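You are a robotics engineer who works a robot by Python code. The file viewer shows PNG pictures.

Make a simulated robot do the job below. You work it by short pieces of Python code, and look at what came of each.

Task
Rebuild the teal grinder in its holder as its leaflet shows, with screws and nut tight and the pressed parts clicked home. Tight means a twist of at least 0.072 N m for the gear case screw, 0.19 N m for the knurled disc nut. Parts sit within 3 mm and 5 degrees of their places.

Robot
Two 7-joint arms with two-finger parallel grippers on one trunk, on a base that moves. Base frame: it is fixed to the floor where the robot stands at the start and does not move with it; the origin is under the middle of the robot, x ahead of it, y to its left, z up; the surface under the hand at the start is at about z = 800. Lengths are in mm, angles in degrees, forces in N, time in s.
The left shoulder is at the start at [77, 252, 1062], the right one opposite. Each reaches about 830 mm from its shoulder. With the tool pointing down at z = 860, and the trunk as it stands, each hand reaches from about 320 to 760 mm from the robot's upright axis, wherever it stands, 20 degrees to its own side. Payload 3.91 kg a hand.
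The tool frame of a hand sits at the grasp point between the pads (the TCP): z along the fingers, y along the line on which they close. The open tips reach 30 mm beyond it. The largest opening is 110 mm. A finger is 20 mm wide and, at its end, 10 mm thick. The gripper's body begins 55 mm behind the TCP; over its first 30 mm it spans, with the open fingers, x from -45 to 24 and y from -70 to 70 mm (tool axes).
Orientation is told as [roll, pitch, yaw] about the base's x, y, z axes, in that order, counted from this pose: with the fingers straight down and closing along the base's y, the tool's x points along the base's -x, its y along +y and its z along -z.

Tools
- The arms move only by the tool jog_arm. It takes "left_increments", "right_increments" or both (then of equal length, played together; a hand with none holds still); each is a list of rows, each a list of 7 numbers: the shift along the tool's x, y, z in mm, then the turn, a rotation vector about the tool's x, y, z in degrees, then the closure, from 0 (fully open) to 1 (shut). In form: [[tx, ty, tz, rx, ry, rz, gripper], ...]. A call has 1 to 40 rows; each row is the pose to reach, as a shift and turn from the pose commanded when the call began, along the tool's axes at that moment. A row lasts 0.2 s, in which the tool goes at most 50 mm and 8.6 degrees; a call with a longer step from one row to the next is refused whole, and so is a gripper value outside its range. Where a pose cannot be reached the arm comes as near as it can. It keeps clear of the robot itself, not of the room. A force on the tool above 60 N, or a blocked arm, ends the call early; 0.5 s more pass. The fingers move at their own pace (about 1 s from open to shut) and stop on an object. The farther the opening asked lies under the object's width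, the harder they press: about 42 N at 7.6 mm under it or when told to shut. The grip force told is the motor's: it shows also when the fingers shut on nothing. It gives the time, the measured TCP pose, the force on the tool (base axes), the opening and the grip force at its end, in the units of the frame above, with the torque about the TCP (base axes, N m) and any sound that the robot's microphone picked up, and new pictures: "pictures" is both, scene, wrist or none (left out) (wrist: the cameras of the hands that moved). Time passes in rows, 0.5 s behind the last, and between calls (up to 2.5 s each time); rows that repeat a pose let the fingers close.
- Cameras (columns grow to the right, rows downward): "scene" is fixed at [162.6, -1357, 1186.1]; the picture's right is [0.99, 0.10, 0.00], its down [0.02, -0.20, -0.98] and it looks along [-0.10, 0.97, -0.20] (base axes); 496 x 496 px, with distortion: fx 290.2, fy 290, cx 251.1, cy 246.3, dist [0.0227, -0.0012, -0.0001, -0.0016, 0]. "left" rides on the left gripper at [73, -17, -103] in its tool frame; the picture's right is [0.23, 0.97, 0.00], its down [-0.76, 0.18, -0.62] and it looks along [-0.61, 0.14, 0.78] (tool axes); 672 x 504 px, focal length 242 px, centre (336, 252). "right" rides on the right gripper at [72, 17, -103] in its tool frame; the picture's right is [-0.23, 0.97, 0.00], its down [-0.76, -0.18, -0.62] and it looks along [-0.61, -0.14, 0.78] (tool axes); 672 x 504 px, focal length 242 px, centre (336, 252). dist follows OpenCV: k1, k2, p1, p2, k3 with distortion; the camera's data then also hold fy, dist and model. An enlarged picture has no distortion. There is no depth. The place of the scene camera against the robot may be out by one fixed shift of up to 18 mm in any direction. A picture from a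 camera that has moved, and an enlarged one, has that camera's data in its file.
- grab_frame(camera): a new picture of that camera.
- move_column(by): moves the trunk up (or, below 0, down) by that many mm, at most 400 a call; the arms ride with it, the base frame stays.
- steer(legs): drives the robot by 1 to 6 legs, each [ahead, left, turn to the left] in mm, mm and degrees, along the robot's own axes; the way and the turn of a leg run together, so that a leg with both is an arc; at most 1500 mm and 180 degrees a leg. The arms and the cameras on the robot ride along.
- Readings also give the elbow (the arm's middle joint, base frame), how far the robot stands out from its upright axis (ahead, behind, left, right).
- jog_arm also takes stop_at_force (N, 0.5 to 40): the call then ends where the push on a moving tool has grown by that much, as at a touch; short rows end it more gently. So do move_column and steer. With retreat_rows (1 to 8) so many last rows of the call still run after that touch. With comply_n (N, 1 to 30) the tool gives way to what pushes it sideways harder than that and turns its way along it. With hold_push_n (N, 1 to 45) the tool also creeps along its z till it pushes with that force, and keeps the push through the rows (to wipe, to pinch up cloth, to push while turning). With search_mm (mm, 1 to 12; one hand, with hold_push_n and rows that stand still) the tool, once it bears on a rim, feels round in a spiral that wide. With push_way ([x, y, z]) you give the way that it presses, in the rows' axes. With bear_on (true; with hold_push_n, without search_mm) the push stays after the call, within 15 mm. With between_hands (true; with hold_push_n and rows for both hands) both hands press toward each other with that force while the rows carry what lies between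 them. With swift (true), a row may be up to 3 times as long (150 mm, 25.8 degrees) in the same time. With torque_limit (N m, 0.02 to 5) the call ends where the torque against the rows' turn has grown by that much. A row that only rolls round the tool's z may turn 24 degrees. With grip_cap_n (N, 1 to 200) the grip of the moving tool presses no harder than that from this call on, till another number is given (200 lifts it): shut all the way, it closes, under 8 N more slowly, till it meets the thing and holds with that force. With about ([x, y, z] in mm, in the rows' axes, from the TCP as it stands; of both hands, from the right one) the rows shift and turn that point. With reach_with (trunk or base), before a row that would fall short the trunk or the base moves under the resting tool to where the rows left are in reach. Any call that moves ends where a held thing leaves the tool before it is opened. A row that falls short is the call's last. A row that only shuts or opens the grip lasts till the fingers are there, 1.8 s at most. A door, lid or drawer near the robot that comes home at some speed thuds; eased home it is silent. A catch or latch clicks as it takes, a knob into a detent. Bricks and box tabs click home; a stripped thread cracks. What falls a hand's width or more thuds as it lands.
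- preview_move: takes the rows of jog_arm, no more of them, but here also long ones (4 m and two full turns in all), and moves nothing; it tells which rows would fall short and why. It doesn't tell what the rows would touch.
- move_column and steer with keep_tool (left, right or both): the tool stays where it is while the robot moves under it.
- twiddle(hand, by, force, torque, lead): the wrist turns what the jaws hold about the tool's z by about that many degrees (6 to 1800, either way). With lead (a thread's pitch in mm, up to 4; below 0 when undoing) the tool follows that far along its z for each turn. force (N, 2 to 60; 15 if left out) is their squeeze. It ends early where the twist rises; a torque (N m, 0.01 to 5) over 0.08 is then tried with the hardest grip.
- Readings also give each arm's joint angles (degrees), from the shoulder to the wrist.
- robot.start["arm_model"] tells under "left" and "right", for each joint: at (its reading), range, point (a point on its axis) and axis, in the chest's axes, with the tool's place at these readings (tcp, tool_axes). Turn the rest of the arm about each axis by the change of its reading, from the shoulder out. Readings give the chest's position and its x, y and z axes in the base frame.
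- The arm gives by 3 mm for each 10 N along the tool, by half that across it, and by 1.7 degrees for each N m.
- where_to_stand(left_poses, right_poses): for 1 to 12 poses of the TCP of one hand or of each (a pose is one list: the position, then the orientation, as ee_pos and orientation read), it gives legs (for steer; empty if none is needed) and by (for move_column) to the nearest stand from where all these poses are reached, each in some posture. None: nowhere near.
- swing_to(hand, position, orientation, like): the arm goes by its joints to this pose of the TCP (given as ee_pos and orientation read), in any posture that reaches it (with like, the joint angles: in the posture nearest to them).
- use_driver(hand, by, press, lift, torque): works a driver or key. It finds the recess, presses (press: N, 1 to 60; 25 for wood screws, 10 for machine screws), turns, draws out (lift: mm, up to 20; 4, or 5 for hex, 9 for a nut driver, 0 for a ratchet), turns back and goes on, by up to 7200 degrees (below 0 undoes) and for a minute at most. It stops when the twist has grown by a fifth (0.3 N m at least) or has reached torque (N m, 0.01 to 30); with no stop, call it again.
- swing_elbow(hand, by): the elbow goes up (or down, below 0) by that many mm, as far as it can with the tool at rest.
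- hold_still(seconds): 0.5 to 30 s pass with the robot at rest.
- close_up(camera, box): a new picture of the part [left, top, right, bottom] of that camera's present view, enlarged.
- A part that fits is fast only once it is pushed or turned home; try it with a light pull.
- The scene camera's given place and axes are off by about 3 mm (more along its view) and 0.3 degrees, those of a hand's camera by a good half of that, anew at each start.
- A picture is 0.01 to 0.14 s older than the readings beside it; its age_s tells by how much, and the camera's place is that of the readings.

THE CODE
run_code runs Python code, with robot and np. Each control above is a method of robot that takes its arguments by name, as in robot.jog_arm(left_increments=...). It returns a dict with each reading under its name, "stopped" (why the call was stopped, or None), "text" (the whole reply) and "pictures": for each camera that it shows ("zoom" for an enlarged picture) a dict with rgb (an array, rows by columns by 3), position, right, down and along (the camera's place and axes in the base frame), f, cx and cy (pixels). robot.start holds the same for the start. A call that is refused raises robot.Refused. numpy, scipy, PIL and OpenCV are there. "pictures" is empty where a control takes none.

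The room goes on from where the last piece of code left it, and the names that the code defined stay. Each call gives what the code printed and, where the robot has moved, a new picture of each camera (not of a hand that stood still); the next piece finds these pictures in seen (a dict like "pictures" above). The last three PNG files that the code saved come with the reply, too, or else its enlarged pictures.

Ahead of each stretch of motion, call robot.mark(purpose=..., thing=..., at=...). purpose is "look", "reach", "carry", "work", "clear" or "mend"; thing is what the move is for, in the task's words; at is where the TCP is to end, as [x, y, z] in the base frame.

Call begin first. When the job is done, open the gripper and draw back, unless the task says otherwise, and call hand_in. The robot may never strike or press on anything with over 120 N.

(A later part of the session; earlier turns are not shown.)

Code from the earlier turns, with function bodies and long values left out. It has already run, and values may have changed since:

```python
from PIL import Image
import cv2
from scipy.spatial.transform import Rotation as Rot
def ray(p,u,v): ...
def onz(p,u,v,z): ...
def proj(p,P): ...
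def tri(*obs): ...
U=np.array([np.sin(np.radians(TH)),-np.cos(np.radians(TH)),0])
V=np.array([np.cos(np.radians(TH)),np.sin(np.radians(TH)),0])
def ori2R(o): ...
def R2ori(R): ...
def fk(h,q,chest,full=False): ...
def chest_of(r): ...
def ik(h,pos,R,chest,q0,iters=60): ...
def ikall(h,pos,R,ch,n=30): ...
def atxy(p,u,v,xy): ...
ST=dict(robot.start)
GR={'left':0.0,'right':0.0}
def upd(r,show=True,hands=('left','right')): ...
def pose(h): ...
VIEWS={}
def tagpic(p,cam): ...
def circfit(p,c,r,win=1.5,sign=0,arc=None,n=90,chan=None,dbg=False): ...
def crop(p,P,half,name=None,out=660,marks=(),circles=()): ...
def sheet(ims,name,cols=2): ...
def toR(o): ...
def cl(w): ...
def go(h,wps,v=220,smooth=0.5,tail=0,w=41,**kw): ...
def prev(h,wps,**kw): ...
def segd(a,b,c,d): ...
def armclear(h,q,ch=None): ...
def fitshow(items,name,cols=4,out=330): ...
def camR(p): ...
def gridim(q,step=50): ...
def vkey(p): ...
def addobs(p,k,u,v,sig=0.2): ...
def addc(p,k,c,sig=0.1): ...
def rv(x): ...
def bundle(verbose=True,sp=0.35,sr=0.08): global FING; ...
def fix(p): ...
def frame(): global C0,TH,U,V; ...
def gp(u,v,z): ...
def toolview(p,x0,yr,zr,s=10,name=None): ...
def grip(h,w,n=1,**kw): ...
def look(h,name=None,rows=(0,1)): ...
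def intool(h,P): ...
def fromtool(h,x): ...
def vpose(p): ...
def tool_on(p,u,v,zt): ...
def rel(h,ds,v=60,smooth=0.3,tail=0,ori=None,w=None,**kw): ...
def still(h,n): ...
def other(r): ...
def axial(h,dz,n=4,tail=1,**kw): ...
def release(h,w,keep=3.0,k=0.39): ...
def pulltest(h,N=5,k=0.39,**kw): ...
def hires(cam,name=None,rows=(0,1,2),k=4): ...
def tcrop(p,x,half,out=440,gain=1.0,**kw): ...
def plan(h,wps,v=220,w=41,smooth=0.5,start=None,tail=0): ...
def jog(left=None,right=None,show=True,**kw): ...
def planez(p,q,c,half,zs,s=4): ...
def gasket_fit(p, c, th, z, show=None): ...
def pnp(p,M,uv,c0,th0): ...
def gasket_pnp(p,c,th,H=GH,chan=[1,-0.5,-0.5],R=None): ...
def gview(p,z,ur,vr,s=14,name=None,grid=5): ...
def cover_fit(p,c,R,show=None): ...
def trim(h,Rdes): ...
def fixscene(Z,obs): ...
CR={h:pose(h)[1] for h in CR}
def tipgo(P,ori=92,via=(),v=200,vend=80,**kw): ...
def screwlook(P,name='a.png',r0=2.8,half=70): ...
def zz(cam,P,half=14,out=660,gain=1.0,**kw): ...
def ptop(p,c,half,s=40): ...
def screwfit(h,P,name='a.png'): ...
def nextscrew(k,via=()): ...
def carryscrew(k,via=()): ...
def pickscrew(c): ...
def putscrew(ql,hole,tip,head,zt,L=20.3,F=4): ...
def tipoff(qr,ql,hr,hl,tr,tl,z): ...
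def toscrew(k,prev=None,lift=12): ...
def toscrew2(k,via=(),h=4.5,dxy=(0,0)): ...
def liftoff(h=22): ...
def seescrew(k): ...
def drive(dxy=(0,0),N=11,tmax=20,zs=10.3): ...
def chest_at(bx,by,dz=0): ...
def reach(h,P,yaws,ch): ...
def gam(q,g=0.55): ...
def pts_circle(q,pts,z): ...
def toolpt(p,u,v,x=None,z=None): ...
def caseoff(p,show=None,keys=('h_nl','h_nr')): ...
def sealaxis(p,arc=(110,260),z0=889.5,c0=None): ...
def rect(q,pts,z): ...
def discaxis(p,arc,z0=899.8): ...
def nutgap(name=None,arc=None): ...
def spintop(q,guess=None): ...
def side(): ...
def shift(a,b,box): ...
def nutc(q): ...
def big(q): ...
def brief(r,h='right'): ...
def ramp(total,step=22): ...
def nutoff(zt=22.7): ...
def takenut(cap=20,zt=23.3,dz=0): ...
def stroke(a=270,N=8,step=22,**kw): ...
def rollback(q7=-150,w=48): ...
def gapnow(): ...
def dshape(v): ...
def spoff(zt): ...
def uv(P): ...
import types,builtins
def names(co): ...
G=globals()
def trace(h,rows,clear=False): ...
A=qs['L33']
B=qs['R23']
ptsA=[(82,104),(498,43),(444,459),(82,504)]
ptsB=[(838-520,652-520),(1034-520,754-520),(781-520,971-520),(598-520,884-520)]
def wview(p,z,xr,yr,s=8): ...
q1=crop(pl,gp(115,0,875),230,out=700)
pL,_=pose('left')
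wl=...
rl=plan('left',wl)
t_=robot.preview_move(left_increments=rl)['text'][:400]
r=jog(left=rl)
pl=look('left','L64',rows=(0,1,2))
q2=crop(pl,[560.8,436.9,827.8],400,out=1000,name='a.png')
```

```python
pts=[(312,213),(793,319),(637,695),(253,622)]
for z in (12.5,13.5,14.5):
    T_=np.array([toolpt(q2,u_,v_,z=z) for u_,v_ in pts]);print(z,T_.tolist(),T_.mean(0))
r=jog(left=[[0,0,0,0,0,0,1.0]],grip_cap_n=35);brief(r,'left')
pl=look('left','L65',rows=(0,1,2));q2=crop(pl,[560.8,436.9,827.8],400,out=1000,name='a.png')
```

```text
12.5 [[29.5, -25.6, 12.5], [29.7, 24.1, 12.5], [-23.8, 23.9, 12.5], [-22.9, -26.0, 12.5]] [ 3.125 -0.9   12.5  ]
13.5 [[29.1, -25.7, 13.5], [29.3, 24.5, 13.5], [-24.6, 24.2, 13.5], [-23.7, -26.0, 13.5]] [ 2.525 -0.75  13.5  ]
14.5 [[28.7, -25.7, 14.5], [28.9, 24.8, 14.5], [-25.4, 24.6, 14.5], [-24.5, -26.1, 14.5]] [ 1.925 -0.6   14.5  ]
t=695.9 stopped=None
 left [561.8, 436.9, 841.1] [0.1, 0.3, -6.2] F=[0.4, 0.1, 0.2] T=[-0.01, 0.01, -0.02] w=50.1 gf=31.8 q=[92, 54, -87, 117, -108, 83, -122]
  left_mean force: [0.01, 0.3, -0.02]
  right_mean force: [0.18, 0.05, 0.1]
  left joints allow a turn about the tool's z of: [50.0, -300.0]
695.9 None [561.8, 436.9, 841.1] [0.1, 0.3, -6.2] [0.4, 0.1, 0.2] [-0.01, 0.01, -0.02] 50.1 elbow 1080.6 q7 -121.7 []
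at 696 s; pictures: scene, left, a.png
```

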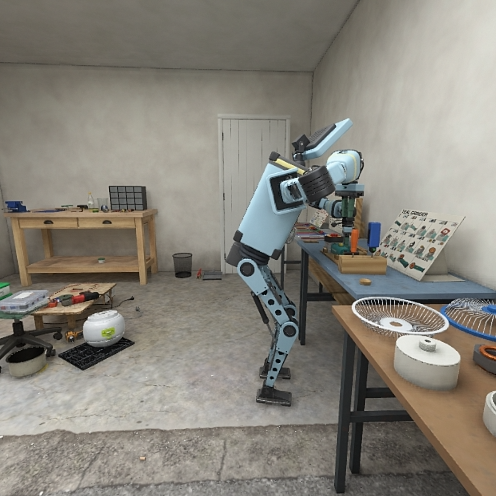

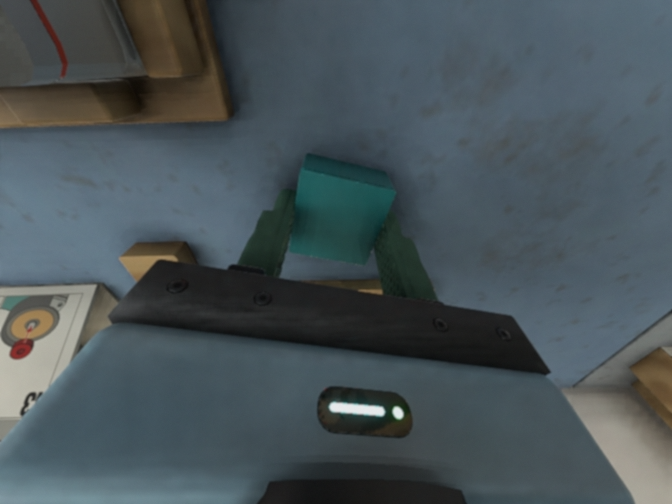

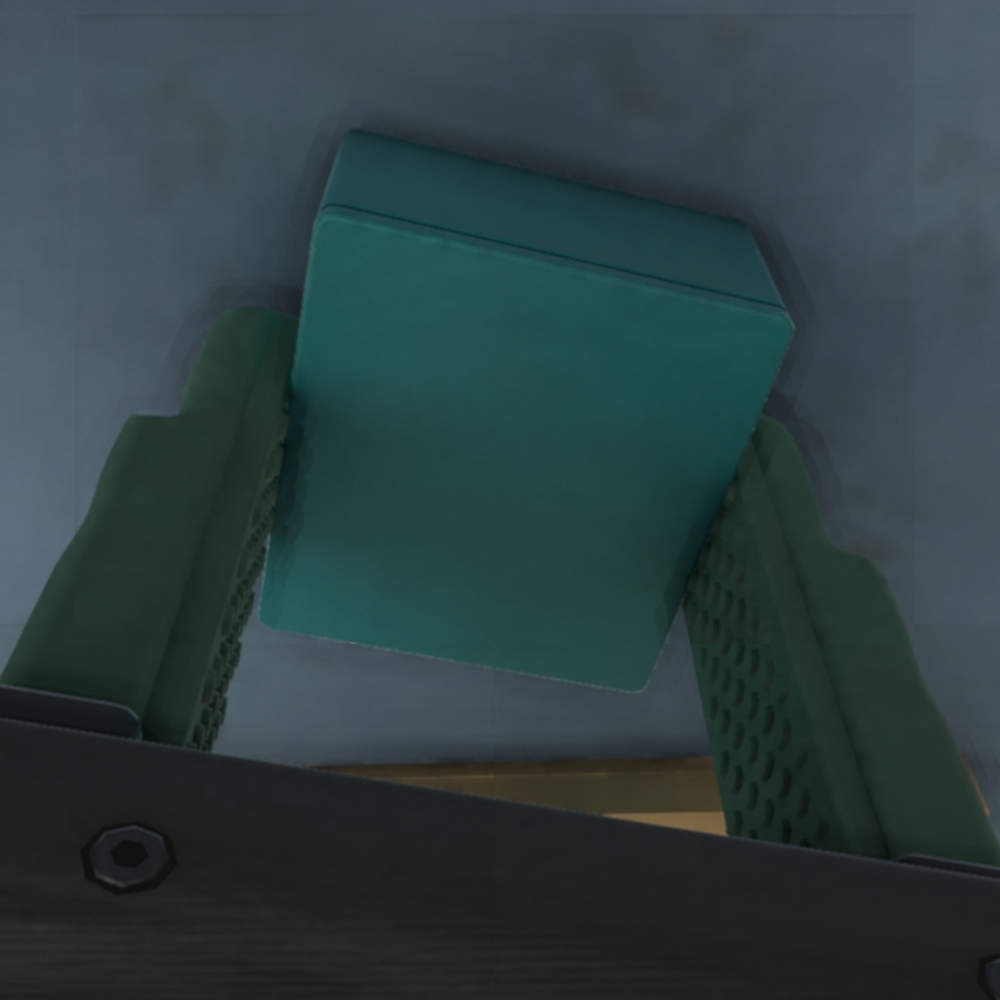

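```python
from scipy.ndimage import map_coordinates,gaussian_filter
def edgepts(q,a,b,half=7,n=12,f0=.15,f1=.85):
    im_=gaussian_filter(q['rgb'].astype(float),(1,1,0));a=np.array(a,float);b=np.array(b,float);t=(b-a)/np.linalg.norm(b-a);nn=np.array([-t[1],t[0]]);out=[]
    ch_=im_[...,1]-im_[...,0]
    for s in np.linspace(f0,f1,n):
        c_=a+s*(b-a);ss=np.arange(-half,half+.01,.25);xy=c_+ss[:,None]*nn
        pr_=map_coordinates(ch_,[xy[:,1]-.5,xy[:,0]-.5],order=1);gr=np.abs(np.gradient(pr_));w_=np.clip(gr-.5*gr.max(),0,None);out.append(c_+(ss@w_/w_.sum())*nn)
    return np.array(out)
def tp(q,uvs,z=None,x=None):
    t,R=vpose(q);o_=[]
    for u_,v_ in uvs:
        o,d=ray(q,u_,v_);o=R.T@(o-t);d=R.T@d;s=(z-o[2])/d[2] if z is not None else (x-o[0])/d[0];o_.append(o+s*d)
    return np.array(o_)
E=dict(far=edgepts(q2,(260,627),(644,694)),left=edgepts(q2,(314,225),(297,360),f0=.1,f1=.6),right=edgepts(q2,(795,328),(650,685),f0=.04,f1=.2),right2=edgepts(q2,(795,328),(650,685),f0=.82,f1=.95),left2=edgepts(q2,(269,540),(260,618),f0=.3,f1=.85),bot=edgepts(q2,(350,127),(742,219)))
for z in (13.5,14.5,15.5):
    print(z,{k:tp(q2,v,z=z).mean(0).round(2)[:2].tolist() for k,v in E.items() if k!='bot'},tp(q2,[(560,264)],z=z+.3).round(2),tp(q2,E['bot'],z=z+29).mean(0).round(2))
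T_=tp(q2,E['far'],z=14.5);print('far slope',np.degrees(np.arctan(np.polyfit(T_[:,1],T_[:,0],1)[0])))
T_=tp(q2,E['bot'],z=43.5);print('bot slope',np.degrees(np.arctan(np.polyfit(T_[:,1],T_[:,0],1)[0])))
print(tp(q2,[(347,127),(744,219)],z=43.5).round(2))
```

```text
13.5 {'far': [-24.16, -0.46], 'left': [22.95, -25.35], 'right': [23.37, 25.07], 'right2': [-15.34, 24.93], 'left2': [-17.6, -25.49]} [[29.46 -0.56 13.8 ]] [28.95 -0.86 42.5 ]
14.5 {'far': [-25.0, -0.32], 'left': [22.52, -25.42], 'right': [22.94, 25.43], 'right2': [-16.1, 25.29], 'left2': [-18.38, -25.56]} [[29.07 -0.42 14.8 ]] [28.64 -0.74 43.5 ]
15.5 {'far': [-25.84, -0.17], 'left': [22.08, -25.48], 'right': [22.51, 25.79], 'right2': [-16.86, 25.65], 'left2': [-19.16, -25.62]} [[28.69 -0.27 15.8 ]] [28.33 -0.63 44.5 ]
far slope -0.11889956870873021
bot slope -0.14032149883539297
[[ 28.61 -25.05  43.5 ]
 [ 28.79  24.37  43.5 ]]
at 696 s; pictures: none, as the robot has not moved
```

```python
pL,_=pose('left');DK=gp(220.55,0.25,0)
wl=[(pL+[0,0,30],None,None,110),((560,420,955),4),((535,280,985),50),((505,135,978),92),((DK[0],DK[1]+2,950),98.4),((DK[0],DK[1],920),98.4,None,100)]
rl=plan('left',wl);print(len(rl));t_=robot.preview_move(left_increments=rl)['text'][:400];print(t_);trace('left',rl)
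assert t_.startswith('every row')
robot.mark(purpose='carry',thing='rear cap',at=[float(DK[0]),float(DK[1]),920])
r=jog(left=rl);brief(r,'left')
pl=look('left','L66',rows=(0,1,2))
a=gview(pl,850,(215,265),(-35,35),s=11);q1=crop(pl,gp(240,0,865),380,out=770)
Image.fromarray(np.hstack([a,q1['im']])).save('a.png')
pr=look('right','R40',rows=(0,1,2));crop(pr,gp(235,0,930),330,out=1000,name='b.png');
```

```text
20
every row is in reach
[562. 437. 845.] [ 0. -0. -6.] 0.0 26 [ 100.   54.  -96.  118. -106.   79. -120.] 
[562. 436. 859.] [ 0. -0. -6.] 0.0 25 [ 102.   54.  -96.  119. -104.   80. -119.] 
[561. 433. 888.] [ 0. -0. -4.] 0.0 23 [ 106.   55.  -95.  121. -101.   82. -116.] 
[560. 425. 923.] [ 0. -0.  1.] 0.0 22 [ 111.   54.  -95.  122.  -96.   85. -111.] 
[558. 410. 949.] [ 0. -0.  7.] 0.0 21 [ 115.   52.  -95.  123.  -92.   86. -102.] 
[555. 390. 962.] [ 0. -0. 14.] 0.0 21 [117.  49. -95. 123. -90.  86. -91.] 
[550. 366. 967.] [ 0. -0. 22.] 0.0 21 [119.  45. -96. 123. -89.  86. -80.] 
[546. 342. 972.] [ 0. -0. 30.] 0.0 21 [120.  40. -96. 123. -88.  85. -68.] 
[542. 318. 977.] [ 0. -0. 37.] 0.0 22 [121.  36. -97. 122. -86.  85. -57.] 
[537. 294. 981.] [ 0. -0. 45.] 0.0 23 [122.  32. -97. 121. -85.  84. -47.] 
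[533. 269. 984.] [ 0. -0. 53.] 0.0 25 [123.  27. -97. 119. -85.  84. -36.] 
[527. 242. 983.] [ 0. -0. 61.] 0.0 27 [124.  23. -97. 117. -84.  83. -25.] 
[522. 215. 982.] [-0. -0. 69.] 0.0 29 [124.  18. -97. 115. -84.  82. -15.] 
[516. 188. 981.] [-0. -0. 77.] 0.0 32 [124.  13. -97. 112. -83.  82.  -5.] 
[510. 161. 979.] [-0. -0. 84.] 0.0 31 [124.   8. -97. 109. -83.  81.   4.] 
[505. 132. 971.] [-0. -0. 91.] 0.0 26 [123.   3. -97. 105. -84.  81.  12.] 
[501. 107. 955.] [-0. -0. 96.] 0.0 22 [121.  -1. -98. 101. -86.  81.  18.] 
[499.  94. 935.] [-0. -0. 98.] 0.0 19 [118.  -4. -99.  99. -88.  80.  20.] 
[499.  92. 924.] [-0. -0. 98.] 0.0 19 [ 116.   -4. -100.   98.  -90.   80.   20.] 
[499.  91. 920.] [-0. -0. 98.] 0.0 19 [ 116.   -4. -100.   98.  -90.   80.   20.] 
t=700.2 stopped=None
 left [499.2, 89.6, 918.4] [0.0, -0.3, 98.1] F=[0.7, -0.6, 0.3] T=[0.03, 0.01, 0.0] w=50.1 gf=32.0 q=[101, -4, -88, 97, -103, 95, 18]
  left joints allow a turn about the tool's z of: [190.0, -160.0]
700.2 None [499.2, 89.6, 918.4] [0.0, -0.3, 98.1] [0.7, -0.6, 0.3] [0.03, 0.01, 0.0] 50.1 elbow 1089.1 q7 17.8 []
at 700 s; pictures: scene, left, a.png, b.png
```

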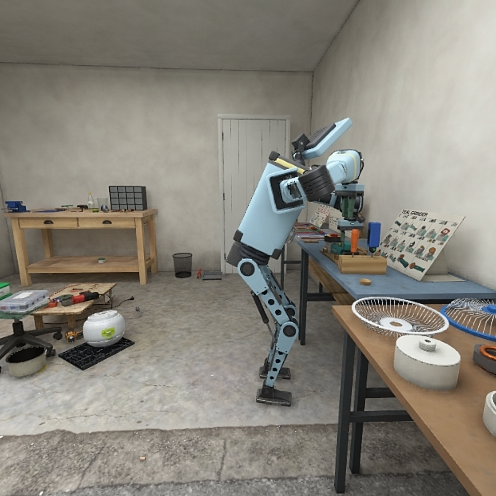

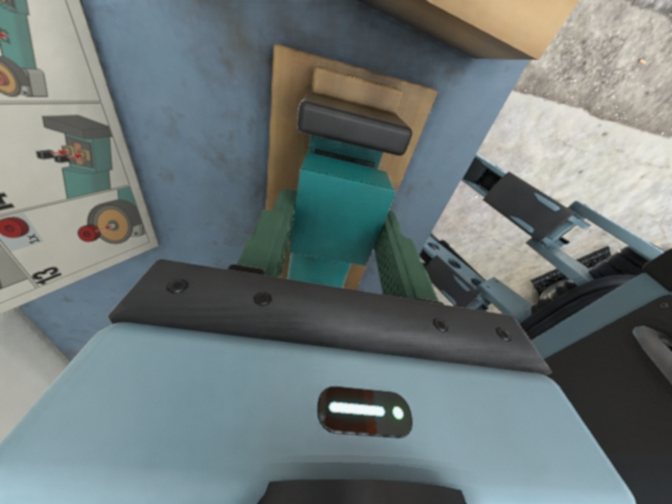

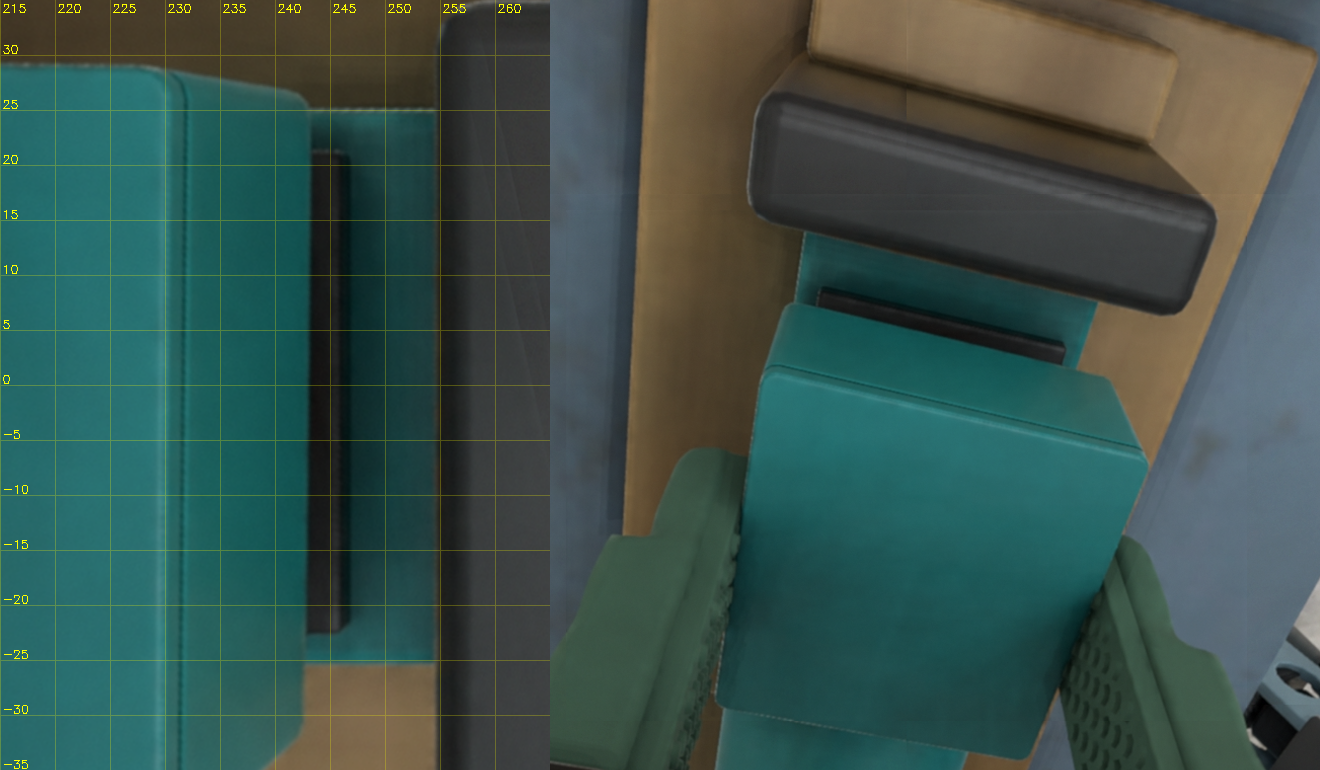

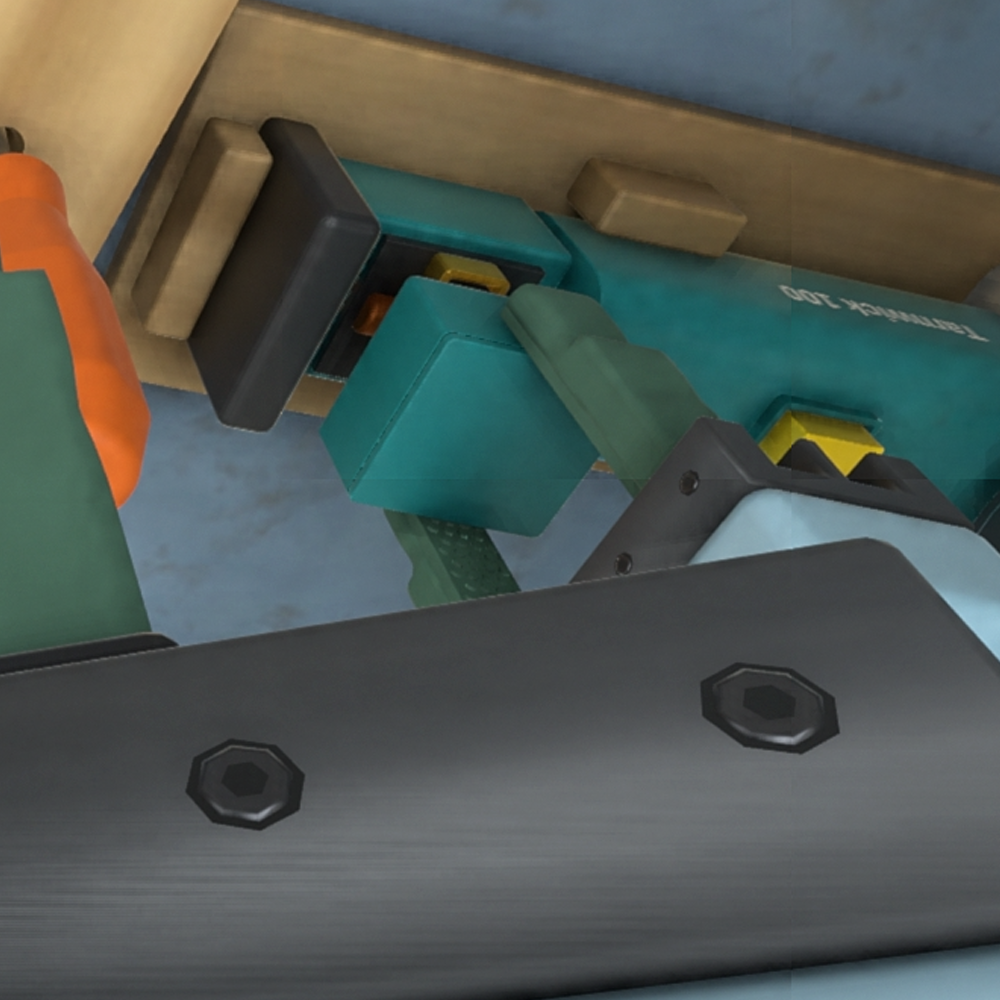

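```python
q3=crop(pl,gp(243,0,860),260,out=1040)
def line_uv(q,P0,P1,z,**kw):
    e_=edgepts(q,proj(q,P0),proj(q,P1),**kw);W_=np.array([uv(onz(q,u_,v_,z)) for u_,v_ in e_]);return e_,W_
e1,W1=line_uv(q3,gp(242.4,-22,850),gp(243.1,20,850),875.1,half=6,f0=.03,f1=.97)
e2,W2=line_uv(q3,gp(246.8,-22,850),gp(246.8,21,850),847,half=6,f0=.05,f1=.95)
for W_ in(W1,W2):
    c_=np.polyfit(W_[:,1],W_[:,0],1);print(np.degrees(np.arctan(c_[0])).round(2),c_[1].round(2))
for vv in(21.4,-22.6):
    e3,W3=line_uv(q3,gp(243.3,vv,850),gp(245.5,vv,850),850,half=8,n=4);print(W3.mean(0))
for vv in(25,-25.3):
    e3,W3=line_uv(q3,gp(244,vv,850),gp(253,vv,850),847,half=8,n=4);print(W3.mean(0))
bb=fromtool('left',[1.6,0,43.3]);print(uv(bb),bb)
im=q3['im'].copy()
for e_ in(e1,e2):
    for x_ in e_: cv2.circle(im,(int(x_[0]),int(x_[1])),2,(255,0,255),-1)
Image.fromarray(np.clip(im*1.6,0,255).astype(np.uint8)).save('a.png')
```

```text
0.67 250.93
0.26 245.87
[244.405   21.3725]
[244.3925 -22.69  ]
[247.71   25.075]
[247.7   -26.085]
[2.2361e+02 1.0000e-01] [499.39349414  88.24043929 875.092216  ]
at 700 s; pictures: a.png
```

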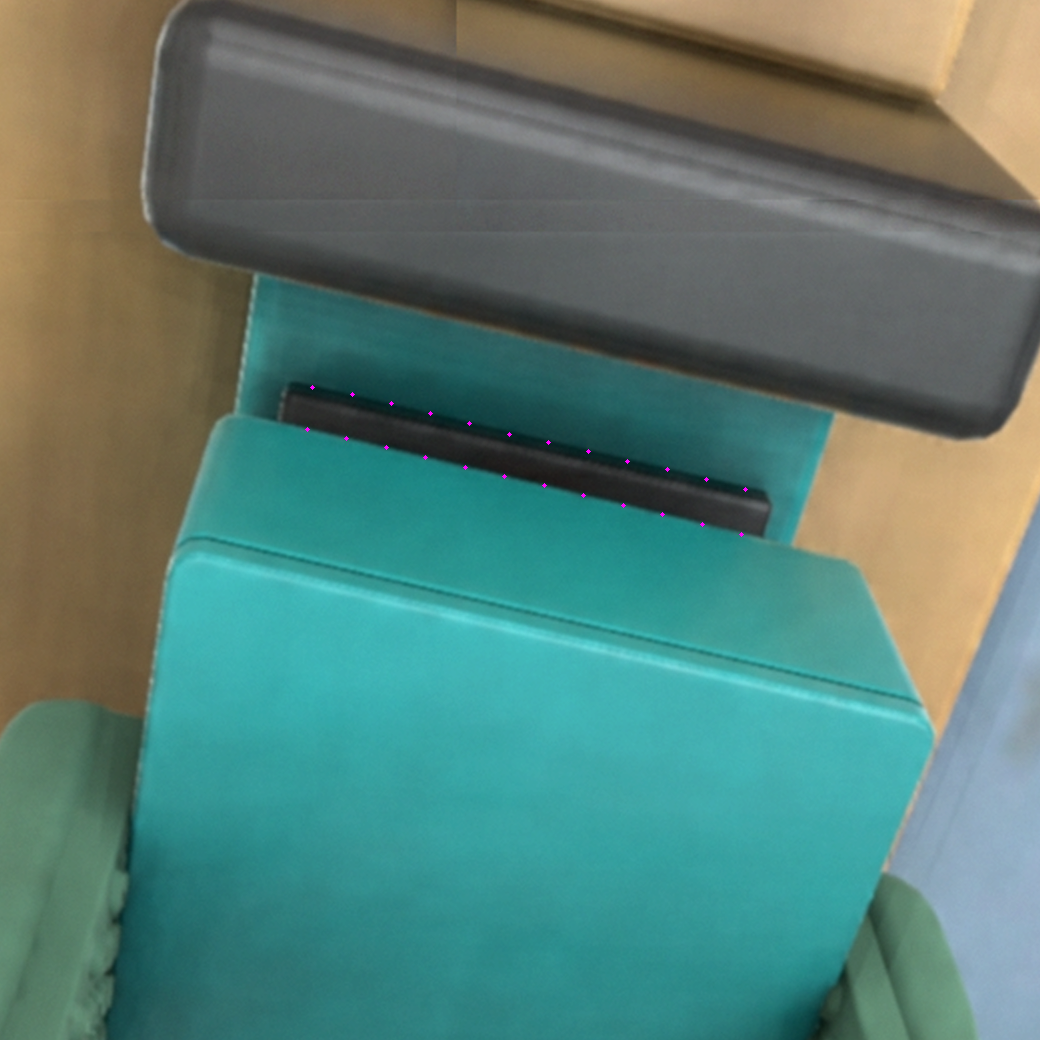

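```python
p_,R_=pose('left')
d=-1.45*U-0.62*V
Rt=Rot.from_euler('z',0.42,degrees=True).as_matrix()@CR['left']
robot.mark(purpose='carry',thing='rear cap',at=[float(x) for x in p_+d+[0,0,-28]])
r=go('left',[(p_+d+[0,0,-5],Rt,None,22),(p_+d+[0,0,-14],Rt,None,22),(p_+d+[0,0,-33],Rt,None,15)],smooth=0.3,tail=1,stop_at_force=8)
brief(r,'left')
pl=look('left','L67',rows=(0,1,2))
a=gview(pl,850,(215,265),(-35,35),s=11);q1=crop(pl,gp(240,0,865),380,out=770)
Image.fromarray(np.hstack([a,q1['im']])).save('a.png')
zz('right',gp(225,-15,858),half=30,out=900,name='b.png');
```

```text
t=703.2 stopped=stopped in row 12 (left hand): the force on the tool changed by as much as was asked; the commanded pose now lies on the row's line, as far along as the tool got
 left [499.7, 92.5, 888.8] [0.1, 0.2, 98.8] F=[-0.3, -0.9, -0.7] T=[-0.09, 0.06, 0.02] w=50.1 gf=31.9 q=[98, -3, -90, 96, -106, 92, 18]
  left joints allow a turn about the tool's z of: [190.0, -160.0]
  heard: snap
  stopped in row 12 (left hand): the force on the tool changed by as much as was asked; the commanded pose now lies on the row's line, as far along as the tool got
703.2 stopped in row 12 (left hand): the force on the tool changed by as much as was asked; the commanded pose now lies on the row's line, as far along as the tool got [499.7, 92.5, 888.8] [0.1, 0.2, 98.8] [-0.3, -0.9, -0.7] [-0.09, 0.06, 0.02] 50.1 elbow 1074.0 q7 17.8 ['heard: snap']
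at 703 s; pictures: scene, left, a.png, b.png
```

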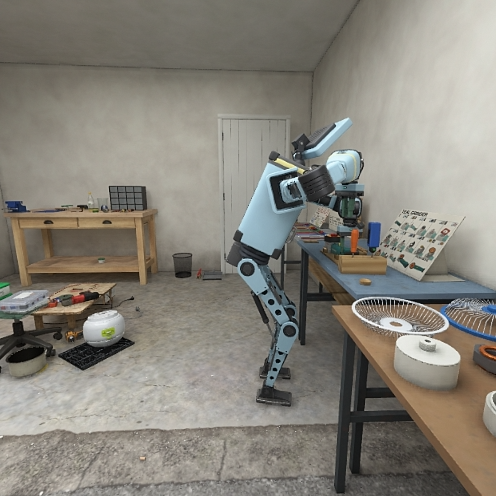

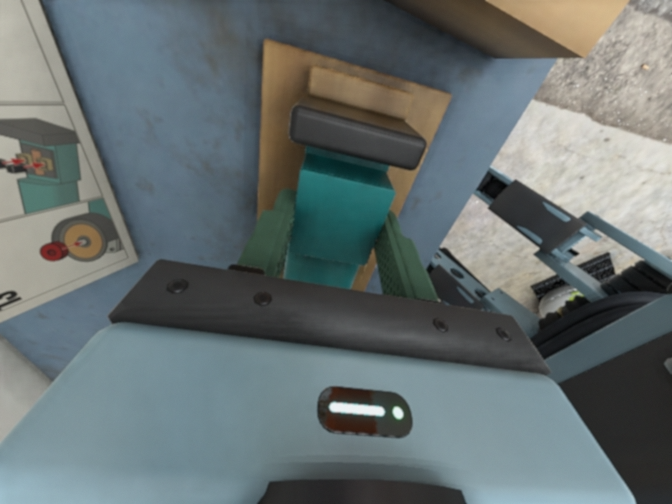

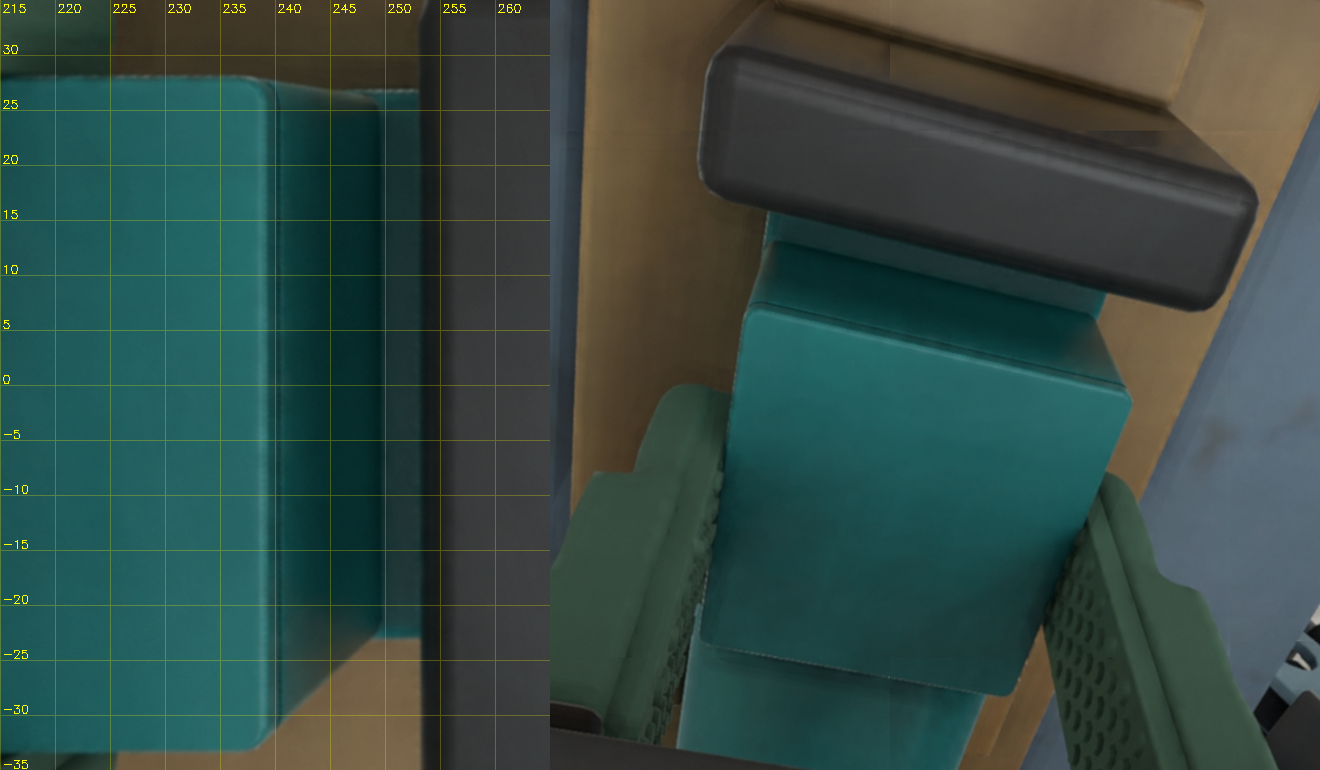

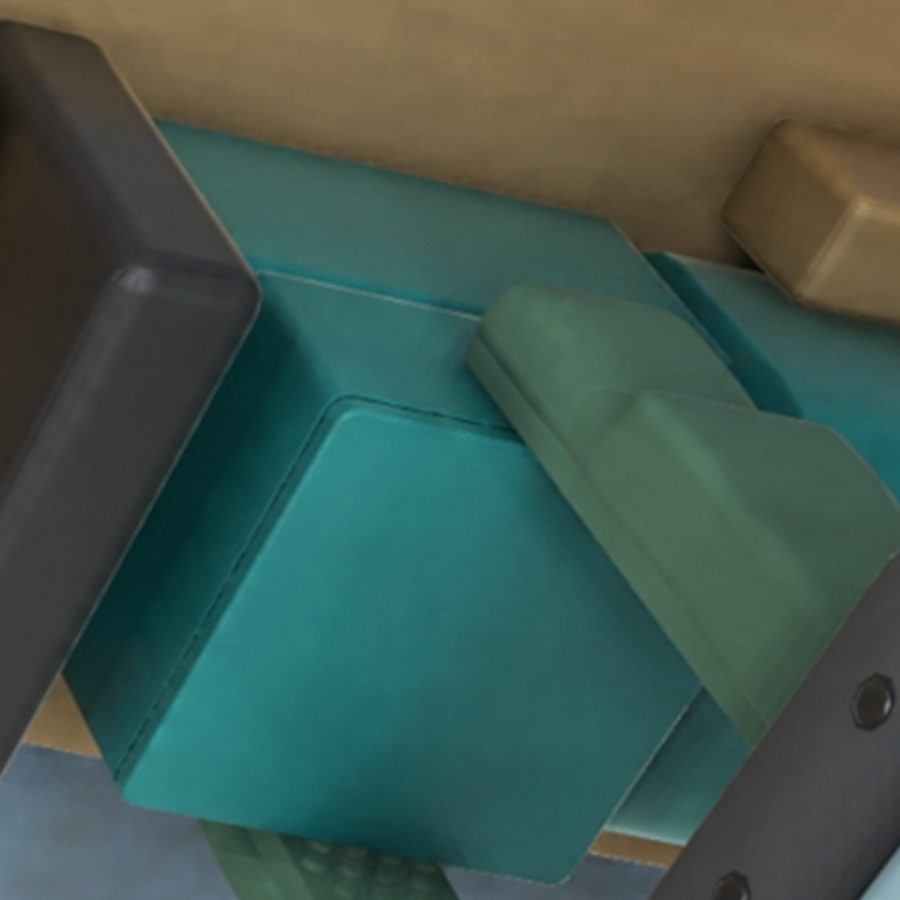

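```python
robot.mark(purpose='work',thing='rear cap',at=[499.7,92.5,889.3])
g=GR['left']
r=jog(left=[[0,0,-0.25*(i+1),0,0,0,g] for i in range(4)]+[[0,0,-1.0,0,0,0,g]]*2,stop_at_force=1.8);brief(r,'left')
zz('right',gp(225,-15,858),half=30,out=900,name='b.png');
```

```text
t=703.9 stopped=stopped in row 1 (left hand): the force on the tool changed by as much as was asked; the commanded pose now lies on the row's line, as far along as the tool got
 left [499.7, 92.5, 888.8] [0.1, 0.2, 98.8] F=[0.7, -0.8, 0.0] T=[-0.3, 0.0, 0.0] w=50.1 gf=31.8 q=[98, -3, -90, 96, -106, 92, 18]
  left joints allow a turn about the tool's z of: [190.0, -160.0]
  stopped in row 1 (left hand): the force on the tool changed by as much as was asked; the commanded pose now lies on the row's line, as far along as the tool got
703.9 stopped in row 1 (left hand): the force on the tool changed by as much as was asked; the commanded pose now lies on the row's line, as far along as the tool got [499.7, 92.5, 888.8] [0.1, 0.2, 98.8] [0.7, -0.8, 0.0] [-0.3, 0.0, 0.0] 50.1 elbow 1074.0 q7 17.8 []
at 704 s; pictures: scene, b.png
```

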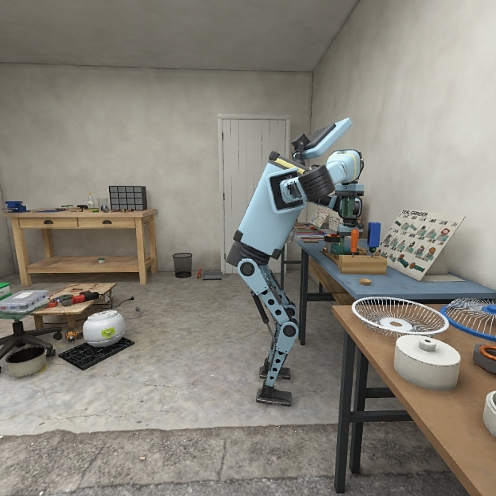

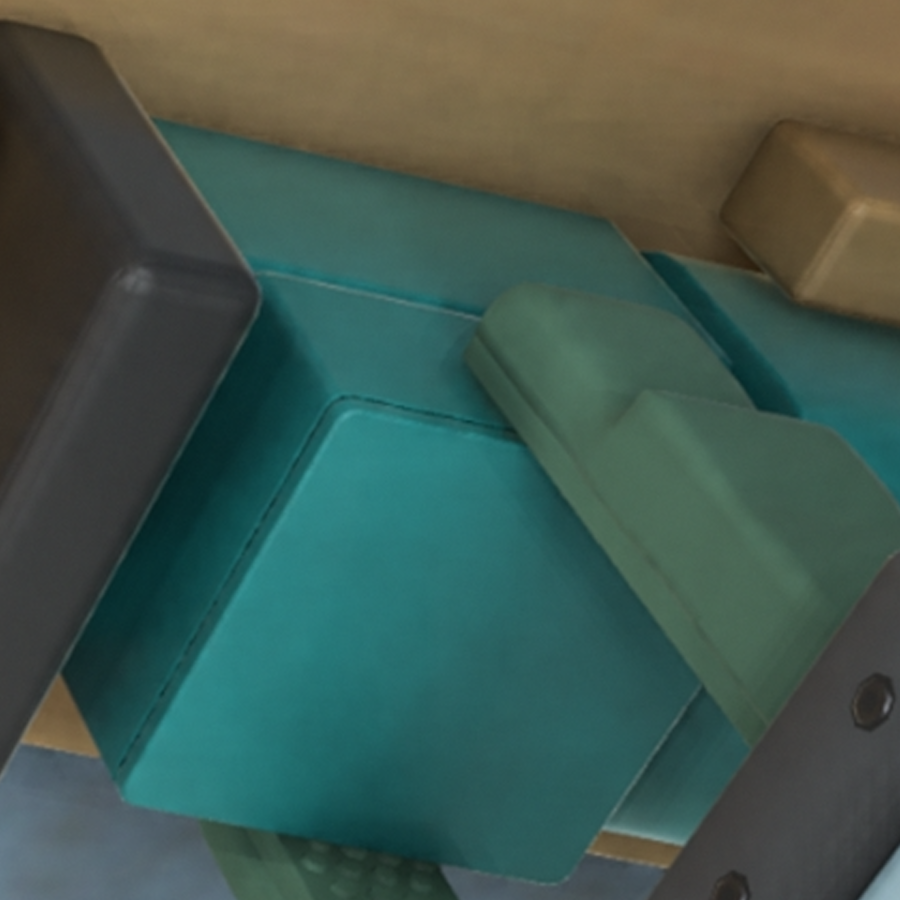

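```python
r=axial('left',-0.7,n=2,tail=3);brief(r,'left')
zz('right',gp(225,-15,858),half=30,out=900,name='b.png');
```

```text
t=704.9 stopped=None
 left [499.7, 92.5, 888.8] [0.1, 0.2, 98.8] F=[0.4, -2.5, -0.6] T=[-0.2, -0.07, 0.0] w=50.1 gf=32.5 q=[98, -3, -90, 96, -106, 92, 18]
  left_mean force: [-0.01, -2.41, -0.54]
  right_mean force: [0.19, 0.06, -0.02]
  left joints allow a turn about the tool's z of: [190.0, -160.0]
[]
704.9 None [499.7, 92.5, 888.8] [0.1, 0.2, 98.8] [0.4, -2.5, -0.6] [-0.2, -0.07, 0.0] 50.1 elbow 1074.0 q7 17.8 []
at 705 s; pictures: scene, b.png
```

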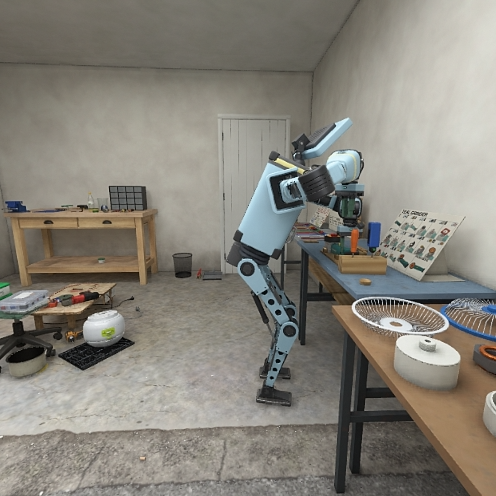

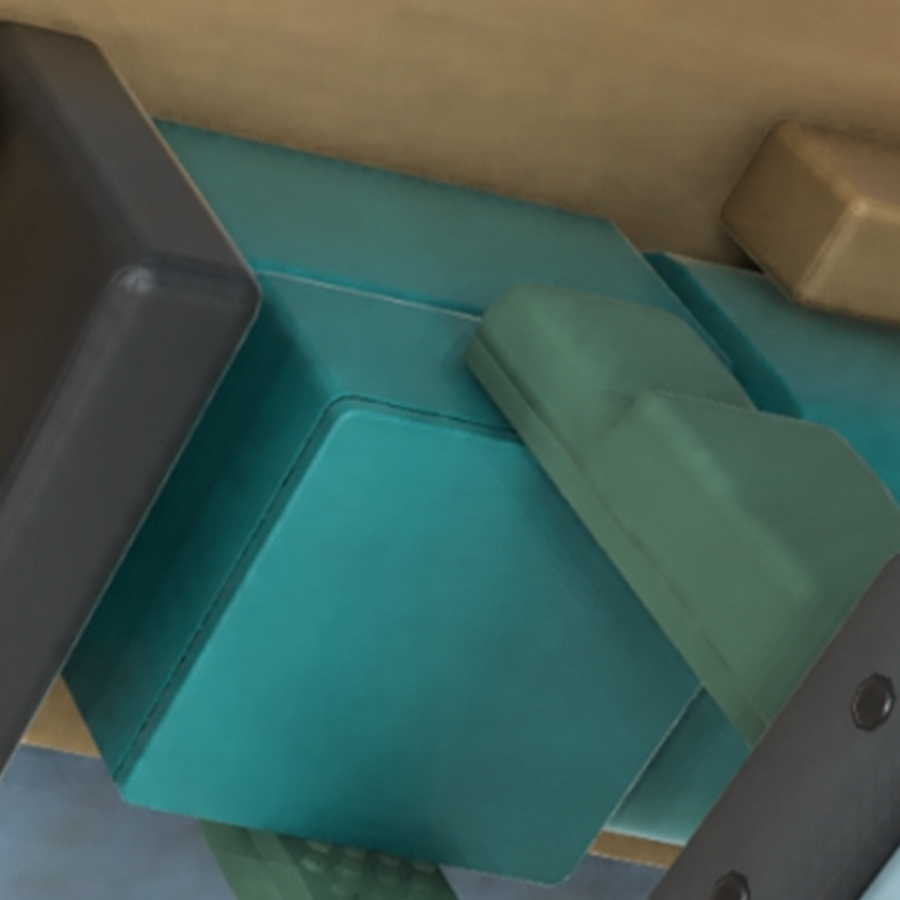

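```python
g=GR['left']
r=jog(left=[[0.25,0,-0.3,0,0,0,g]]+[[0.45,0,-0.65,0,0,0,g]]*4);brief(r,'left')
zz('right',gp(225,-15,858),half=30,out=900,name='b.png');
```

```text
t=706.0 stopped=None
 left [500.0, 92.5, 888.8] [0.1, 0.2, 98.8] F=[-1.8, -2.2, -2.9] T=[-0.26, -0.02, 0.02] w=50.1 gf=32.1 q=[98, -3, -90, 96, -106, 92, 18]
  left_mean force: [-1.49, -2.64, -2.65]
  right_mean force: [0.15, -0.12, 0.06]
  left joints allow a turn about the tool's z of: [190.0, -160.0]
706.0 None [500.0, 92.5, 888.8] [0.1, 0.2, 98.8] [-1.8, -2.2, -2.9] [-0.26, -0.02, 0.02] 50.1 elbow 1074.7 q7 17.8 []
at 706 s; pictures: scene, b.png
```

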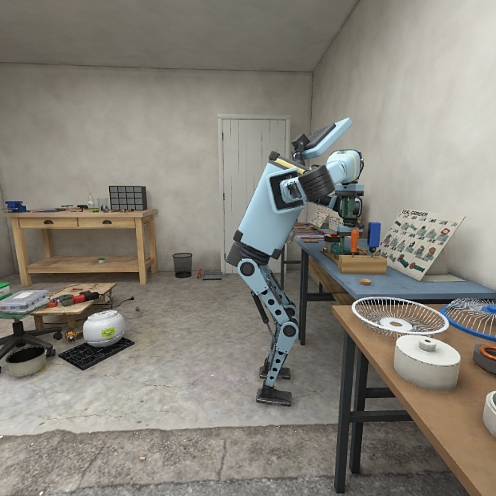

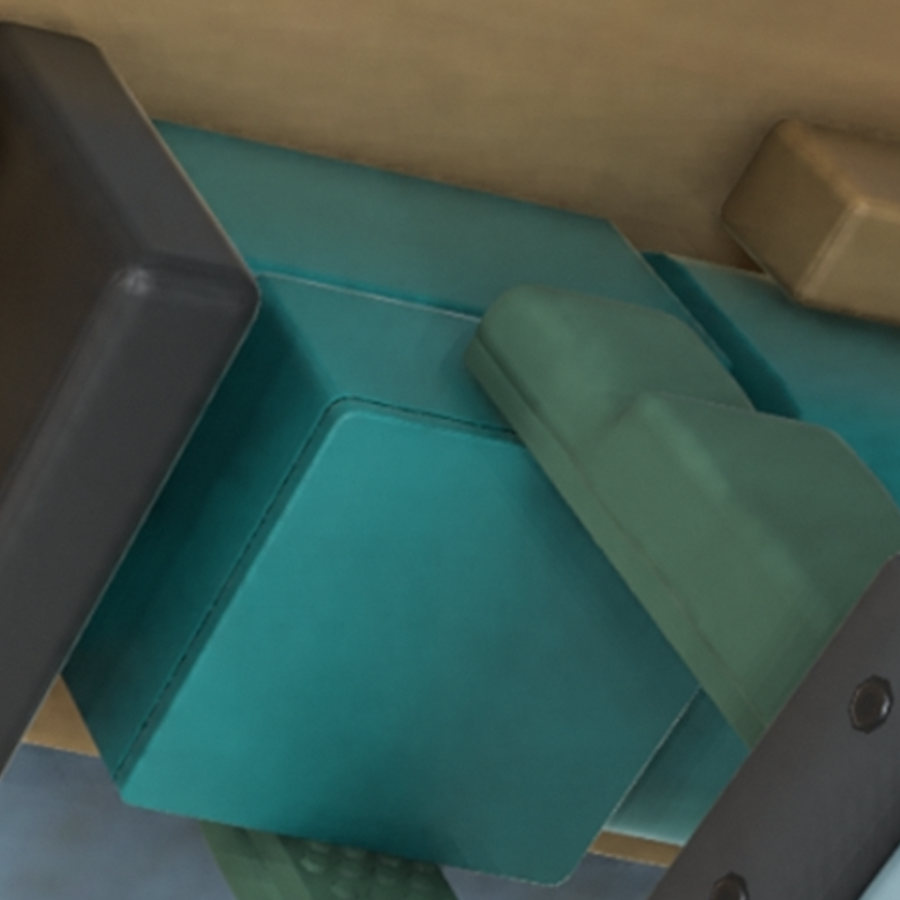

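```python
robot.mark(purpose='clear',thing='rear cap',at=[485,330,1070])
g=GR['left']
r=jog(left=[[0,0,0.9,0,0,0,g],[0,0,0.9,0,0,0,cl(68)]]);brief(r,'left')
pL,_=pose('left');pR,_=pose('right')
wl=[(pL+[0,1,40],None,None,120),((498,125,1000),92,80),((490,240,1060),45,100),((485,330,1070),8,110)]
wr=[((440,-210,1090),10,110)]
rl=plan('left',wl);rr=plan('right',wr,v=100);n_=max(len(rl),len(rr));print(len(rl),len(rr))
t_=robot.preview_move(left_increments=rl+[rl[-1]]*(n_-len(rl)),right_increments=rr+[rr[-1]]*(n_-len(rr)))['text'][:500];print(t_)
if t_.startswith('every row') and not any('pop' in l for l in r['text'].split('\n') if l.startswith('heard')):
    r=jog(left=rl,right=rr);brief(r,'left');brief(r,'right')
    pl=look('left','L68',rows=(0,1,2));Image.fromarray(pl['rgb'][:1300]).resize((1680,812),Image.LANCZOS).save('a.png')
    Image.fromarray(gview(pl,875,(-70,290),(-70,70),s=4,grid=20)).save('b.png')
    side_=side()
```

```text
t=706.7 stopped=None
 left [499.8, 91.6, 889.0] [0.1, -0.3, 98.7] F=[-0.2, -0.1, 0.2] T=[0.01, -0.02, -0.04] w=67.8 gf=0.1 q=[98, -3, -90, 96, -105, 93, 18]
  left joints allow a turn about the tool's z of: [190.0, -160.0]
706.7 None [499.8, 91.6, 889.0] [0.1, -0.3, 98.7] [-0.2, -0.1, 0.2] [0.01, -0.02, -0.04] 67.8 elbow 1071.9 q7 17.7 []
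17 7
every row is in reach
t=710.4 stopped=None
 left [485.4, 328.1, 1072.7] [0.4, -0.1, 7.7] F=[0.6, -0.4, 0.3] T=[0.0, 0.0, 0.02] w=109.1 gf=0.1 q=[122, 38, -77, 130, -74, 100, -78]
 right [439.3, -209.0, 1090.3] [0.4, 0.1, 9.9] F=[1.1, -0.1, 0.0] T=[-0.02, 0.0, 0.01] w=109.5 gf=0.2 q=[127, 93, -76, 134, 109, -109, 34]
  left joints allow a turn about the tool's z of: [90.0, -270.0]
  right joints allow a turn about the tool's z of: [130.0, -200.0]
710.4 None [485.4, 328.1, 1072.7] [0.4, -0.1, 7.7] [0.6, -0.4, 0.3] [0.0, 0.0, 0.02] 109.1 elbow 1206.4 q7 -78.0 []
710.4 None [439.3, -209.0, 1090.3] [0.4, 0.1, 9.9] [1.1, -0.1, 0.0] [-0.02, 0.0, 0.01] 109.5 elbow 1170.7 q7 34.2 []
at 710 s; pictures: scene, right, left, a.png, b.png
```

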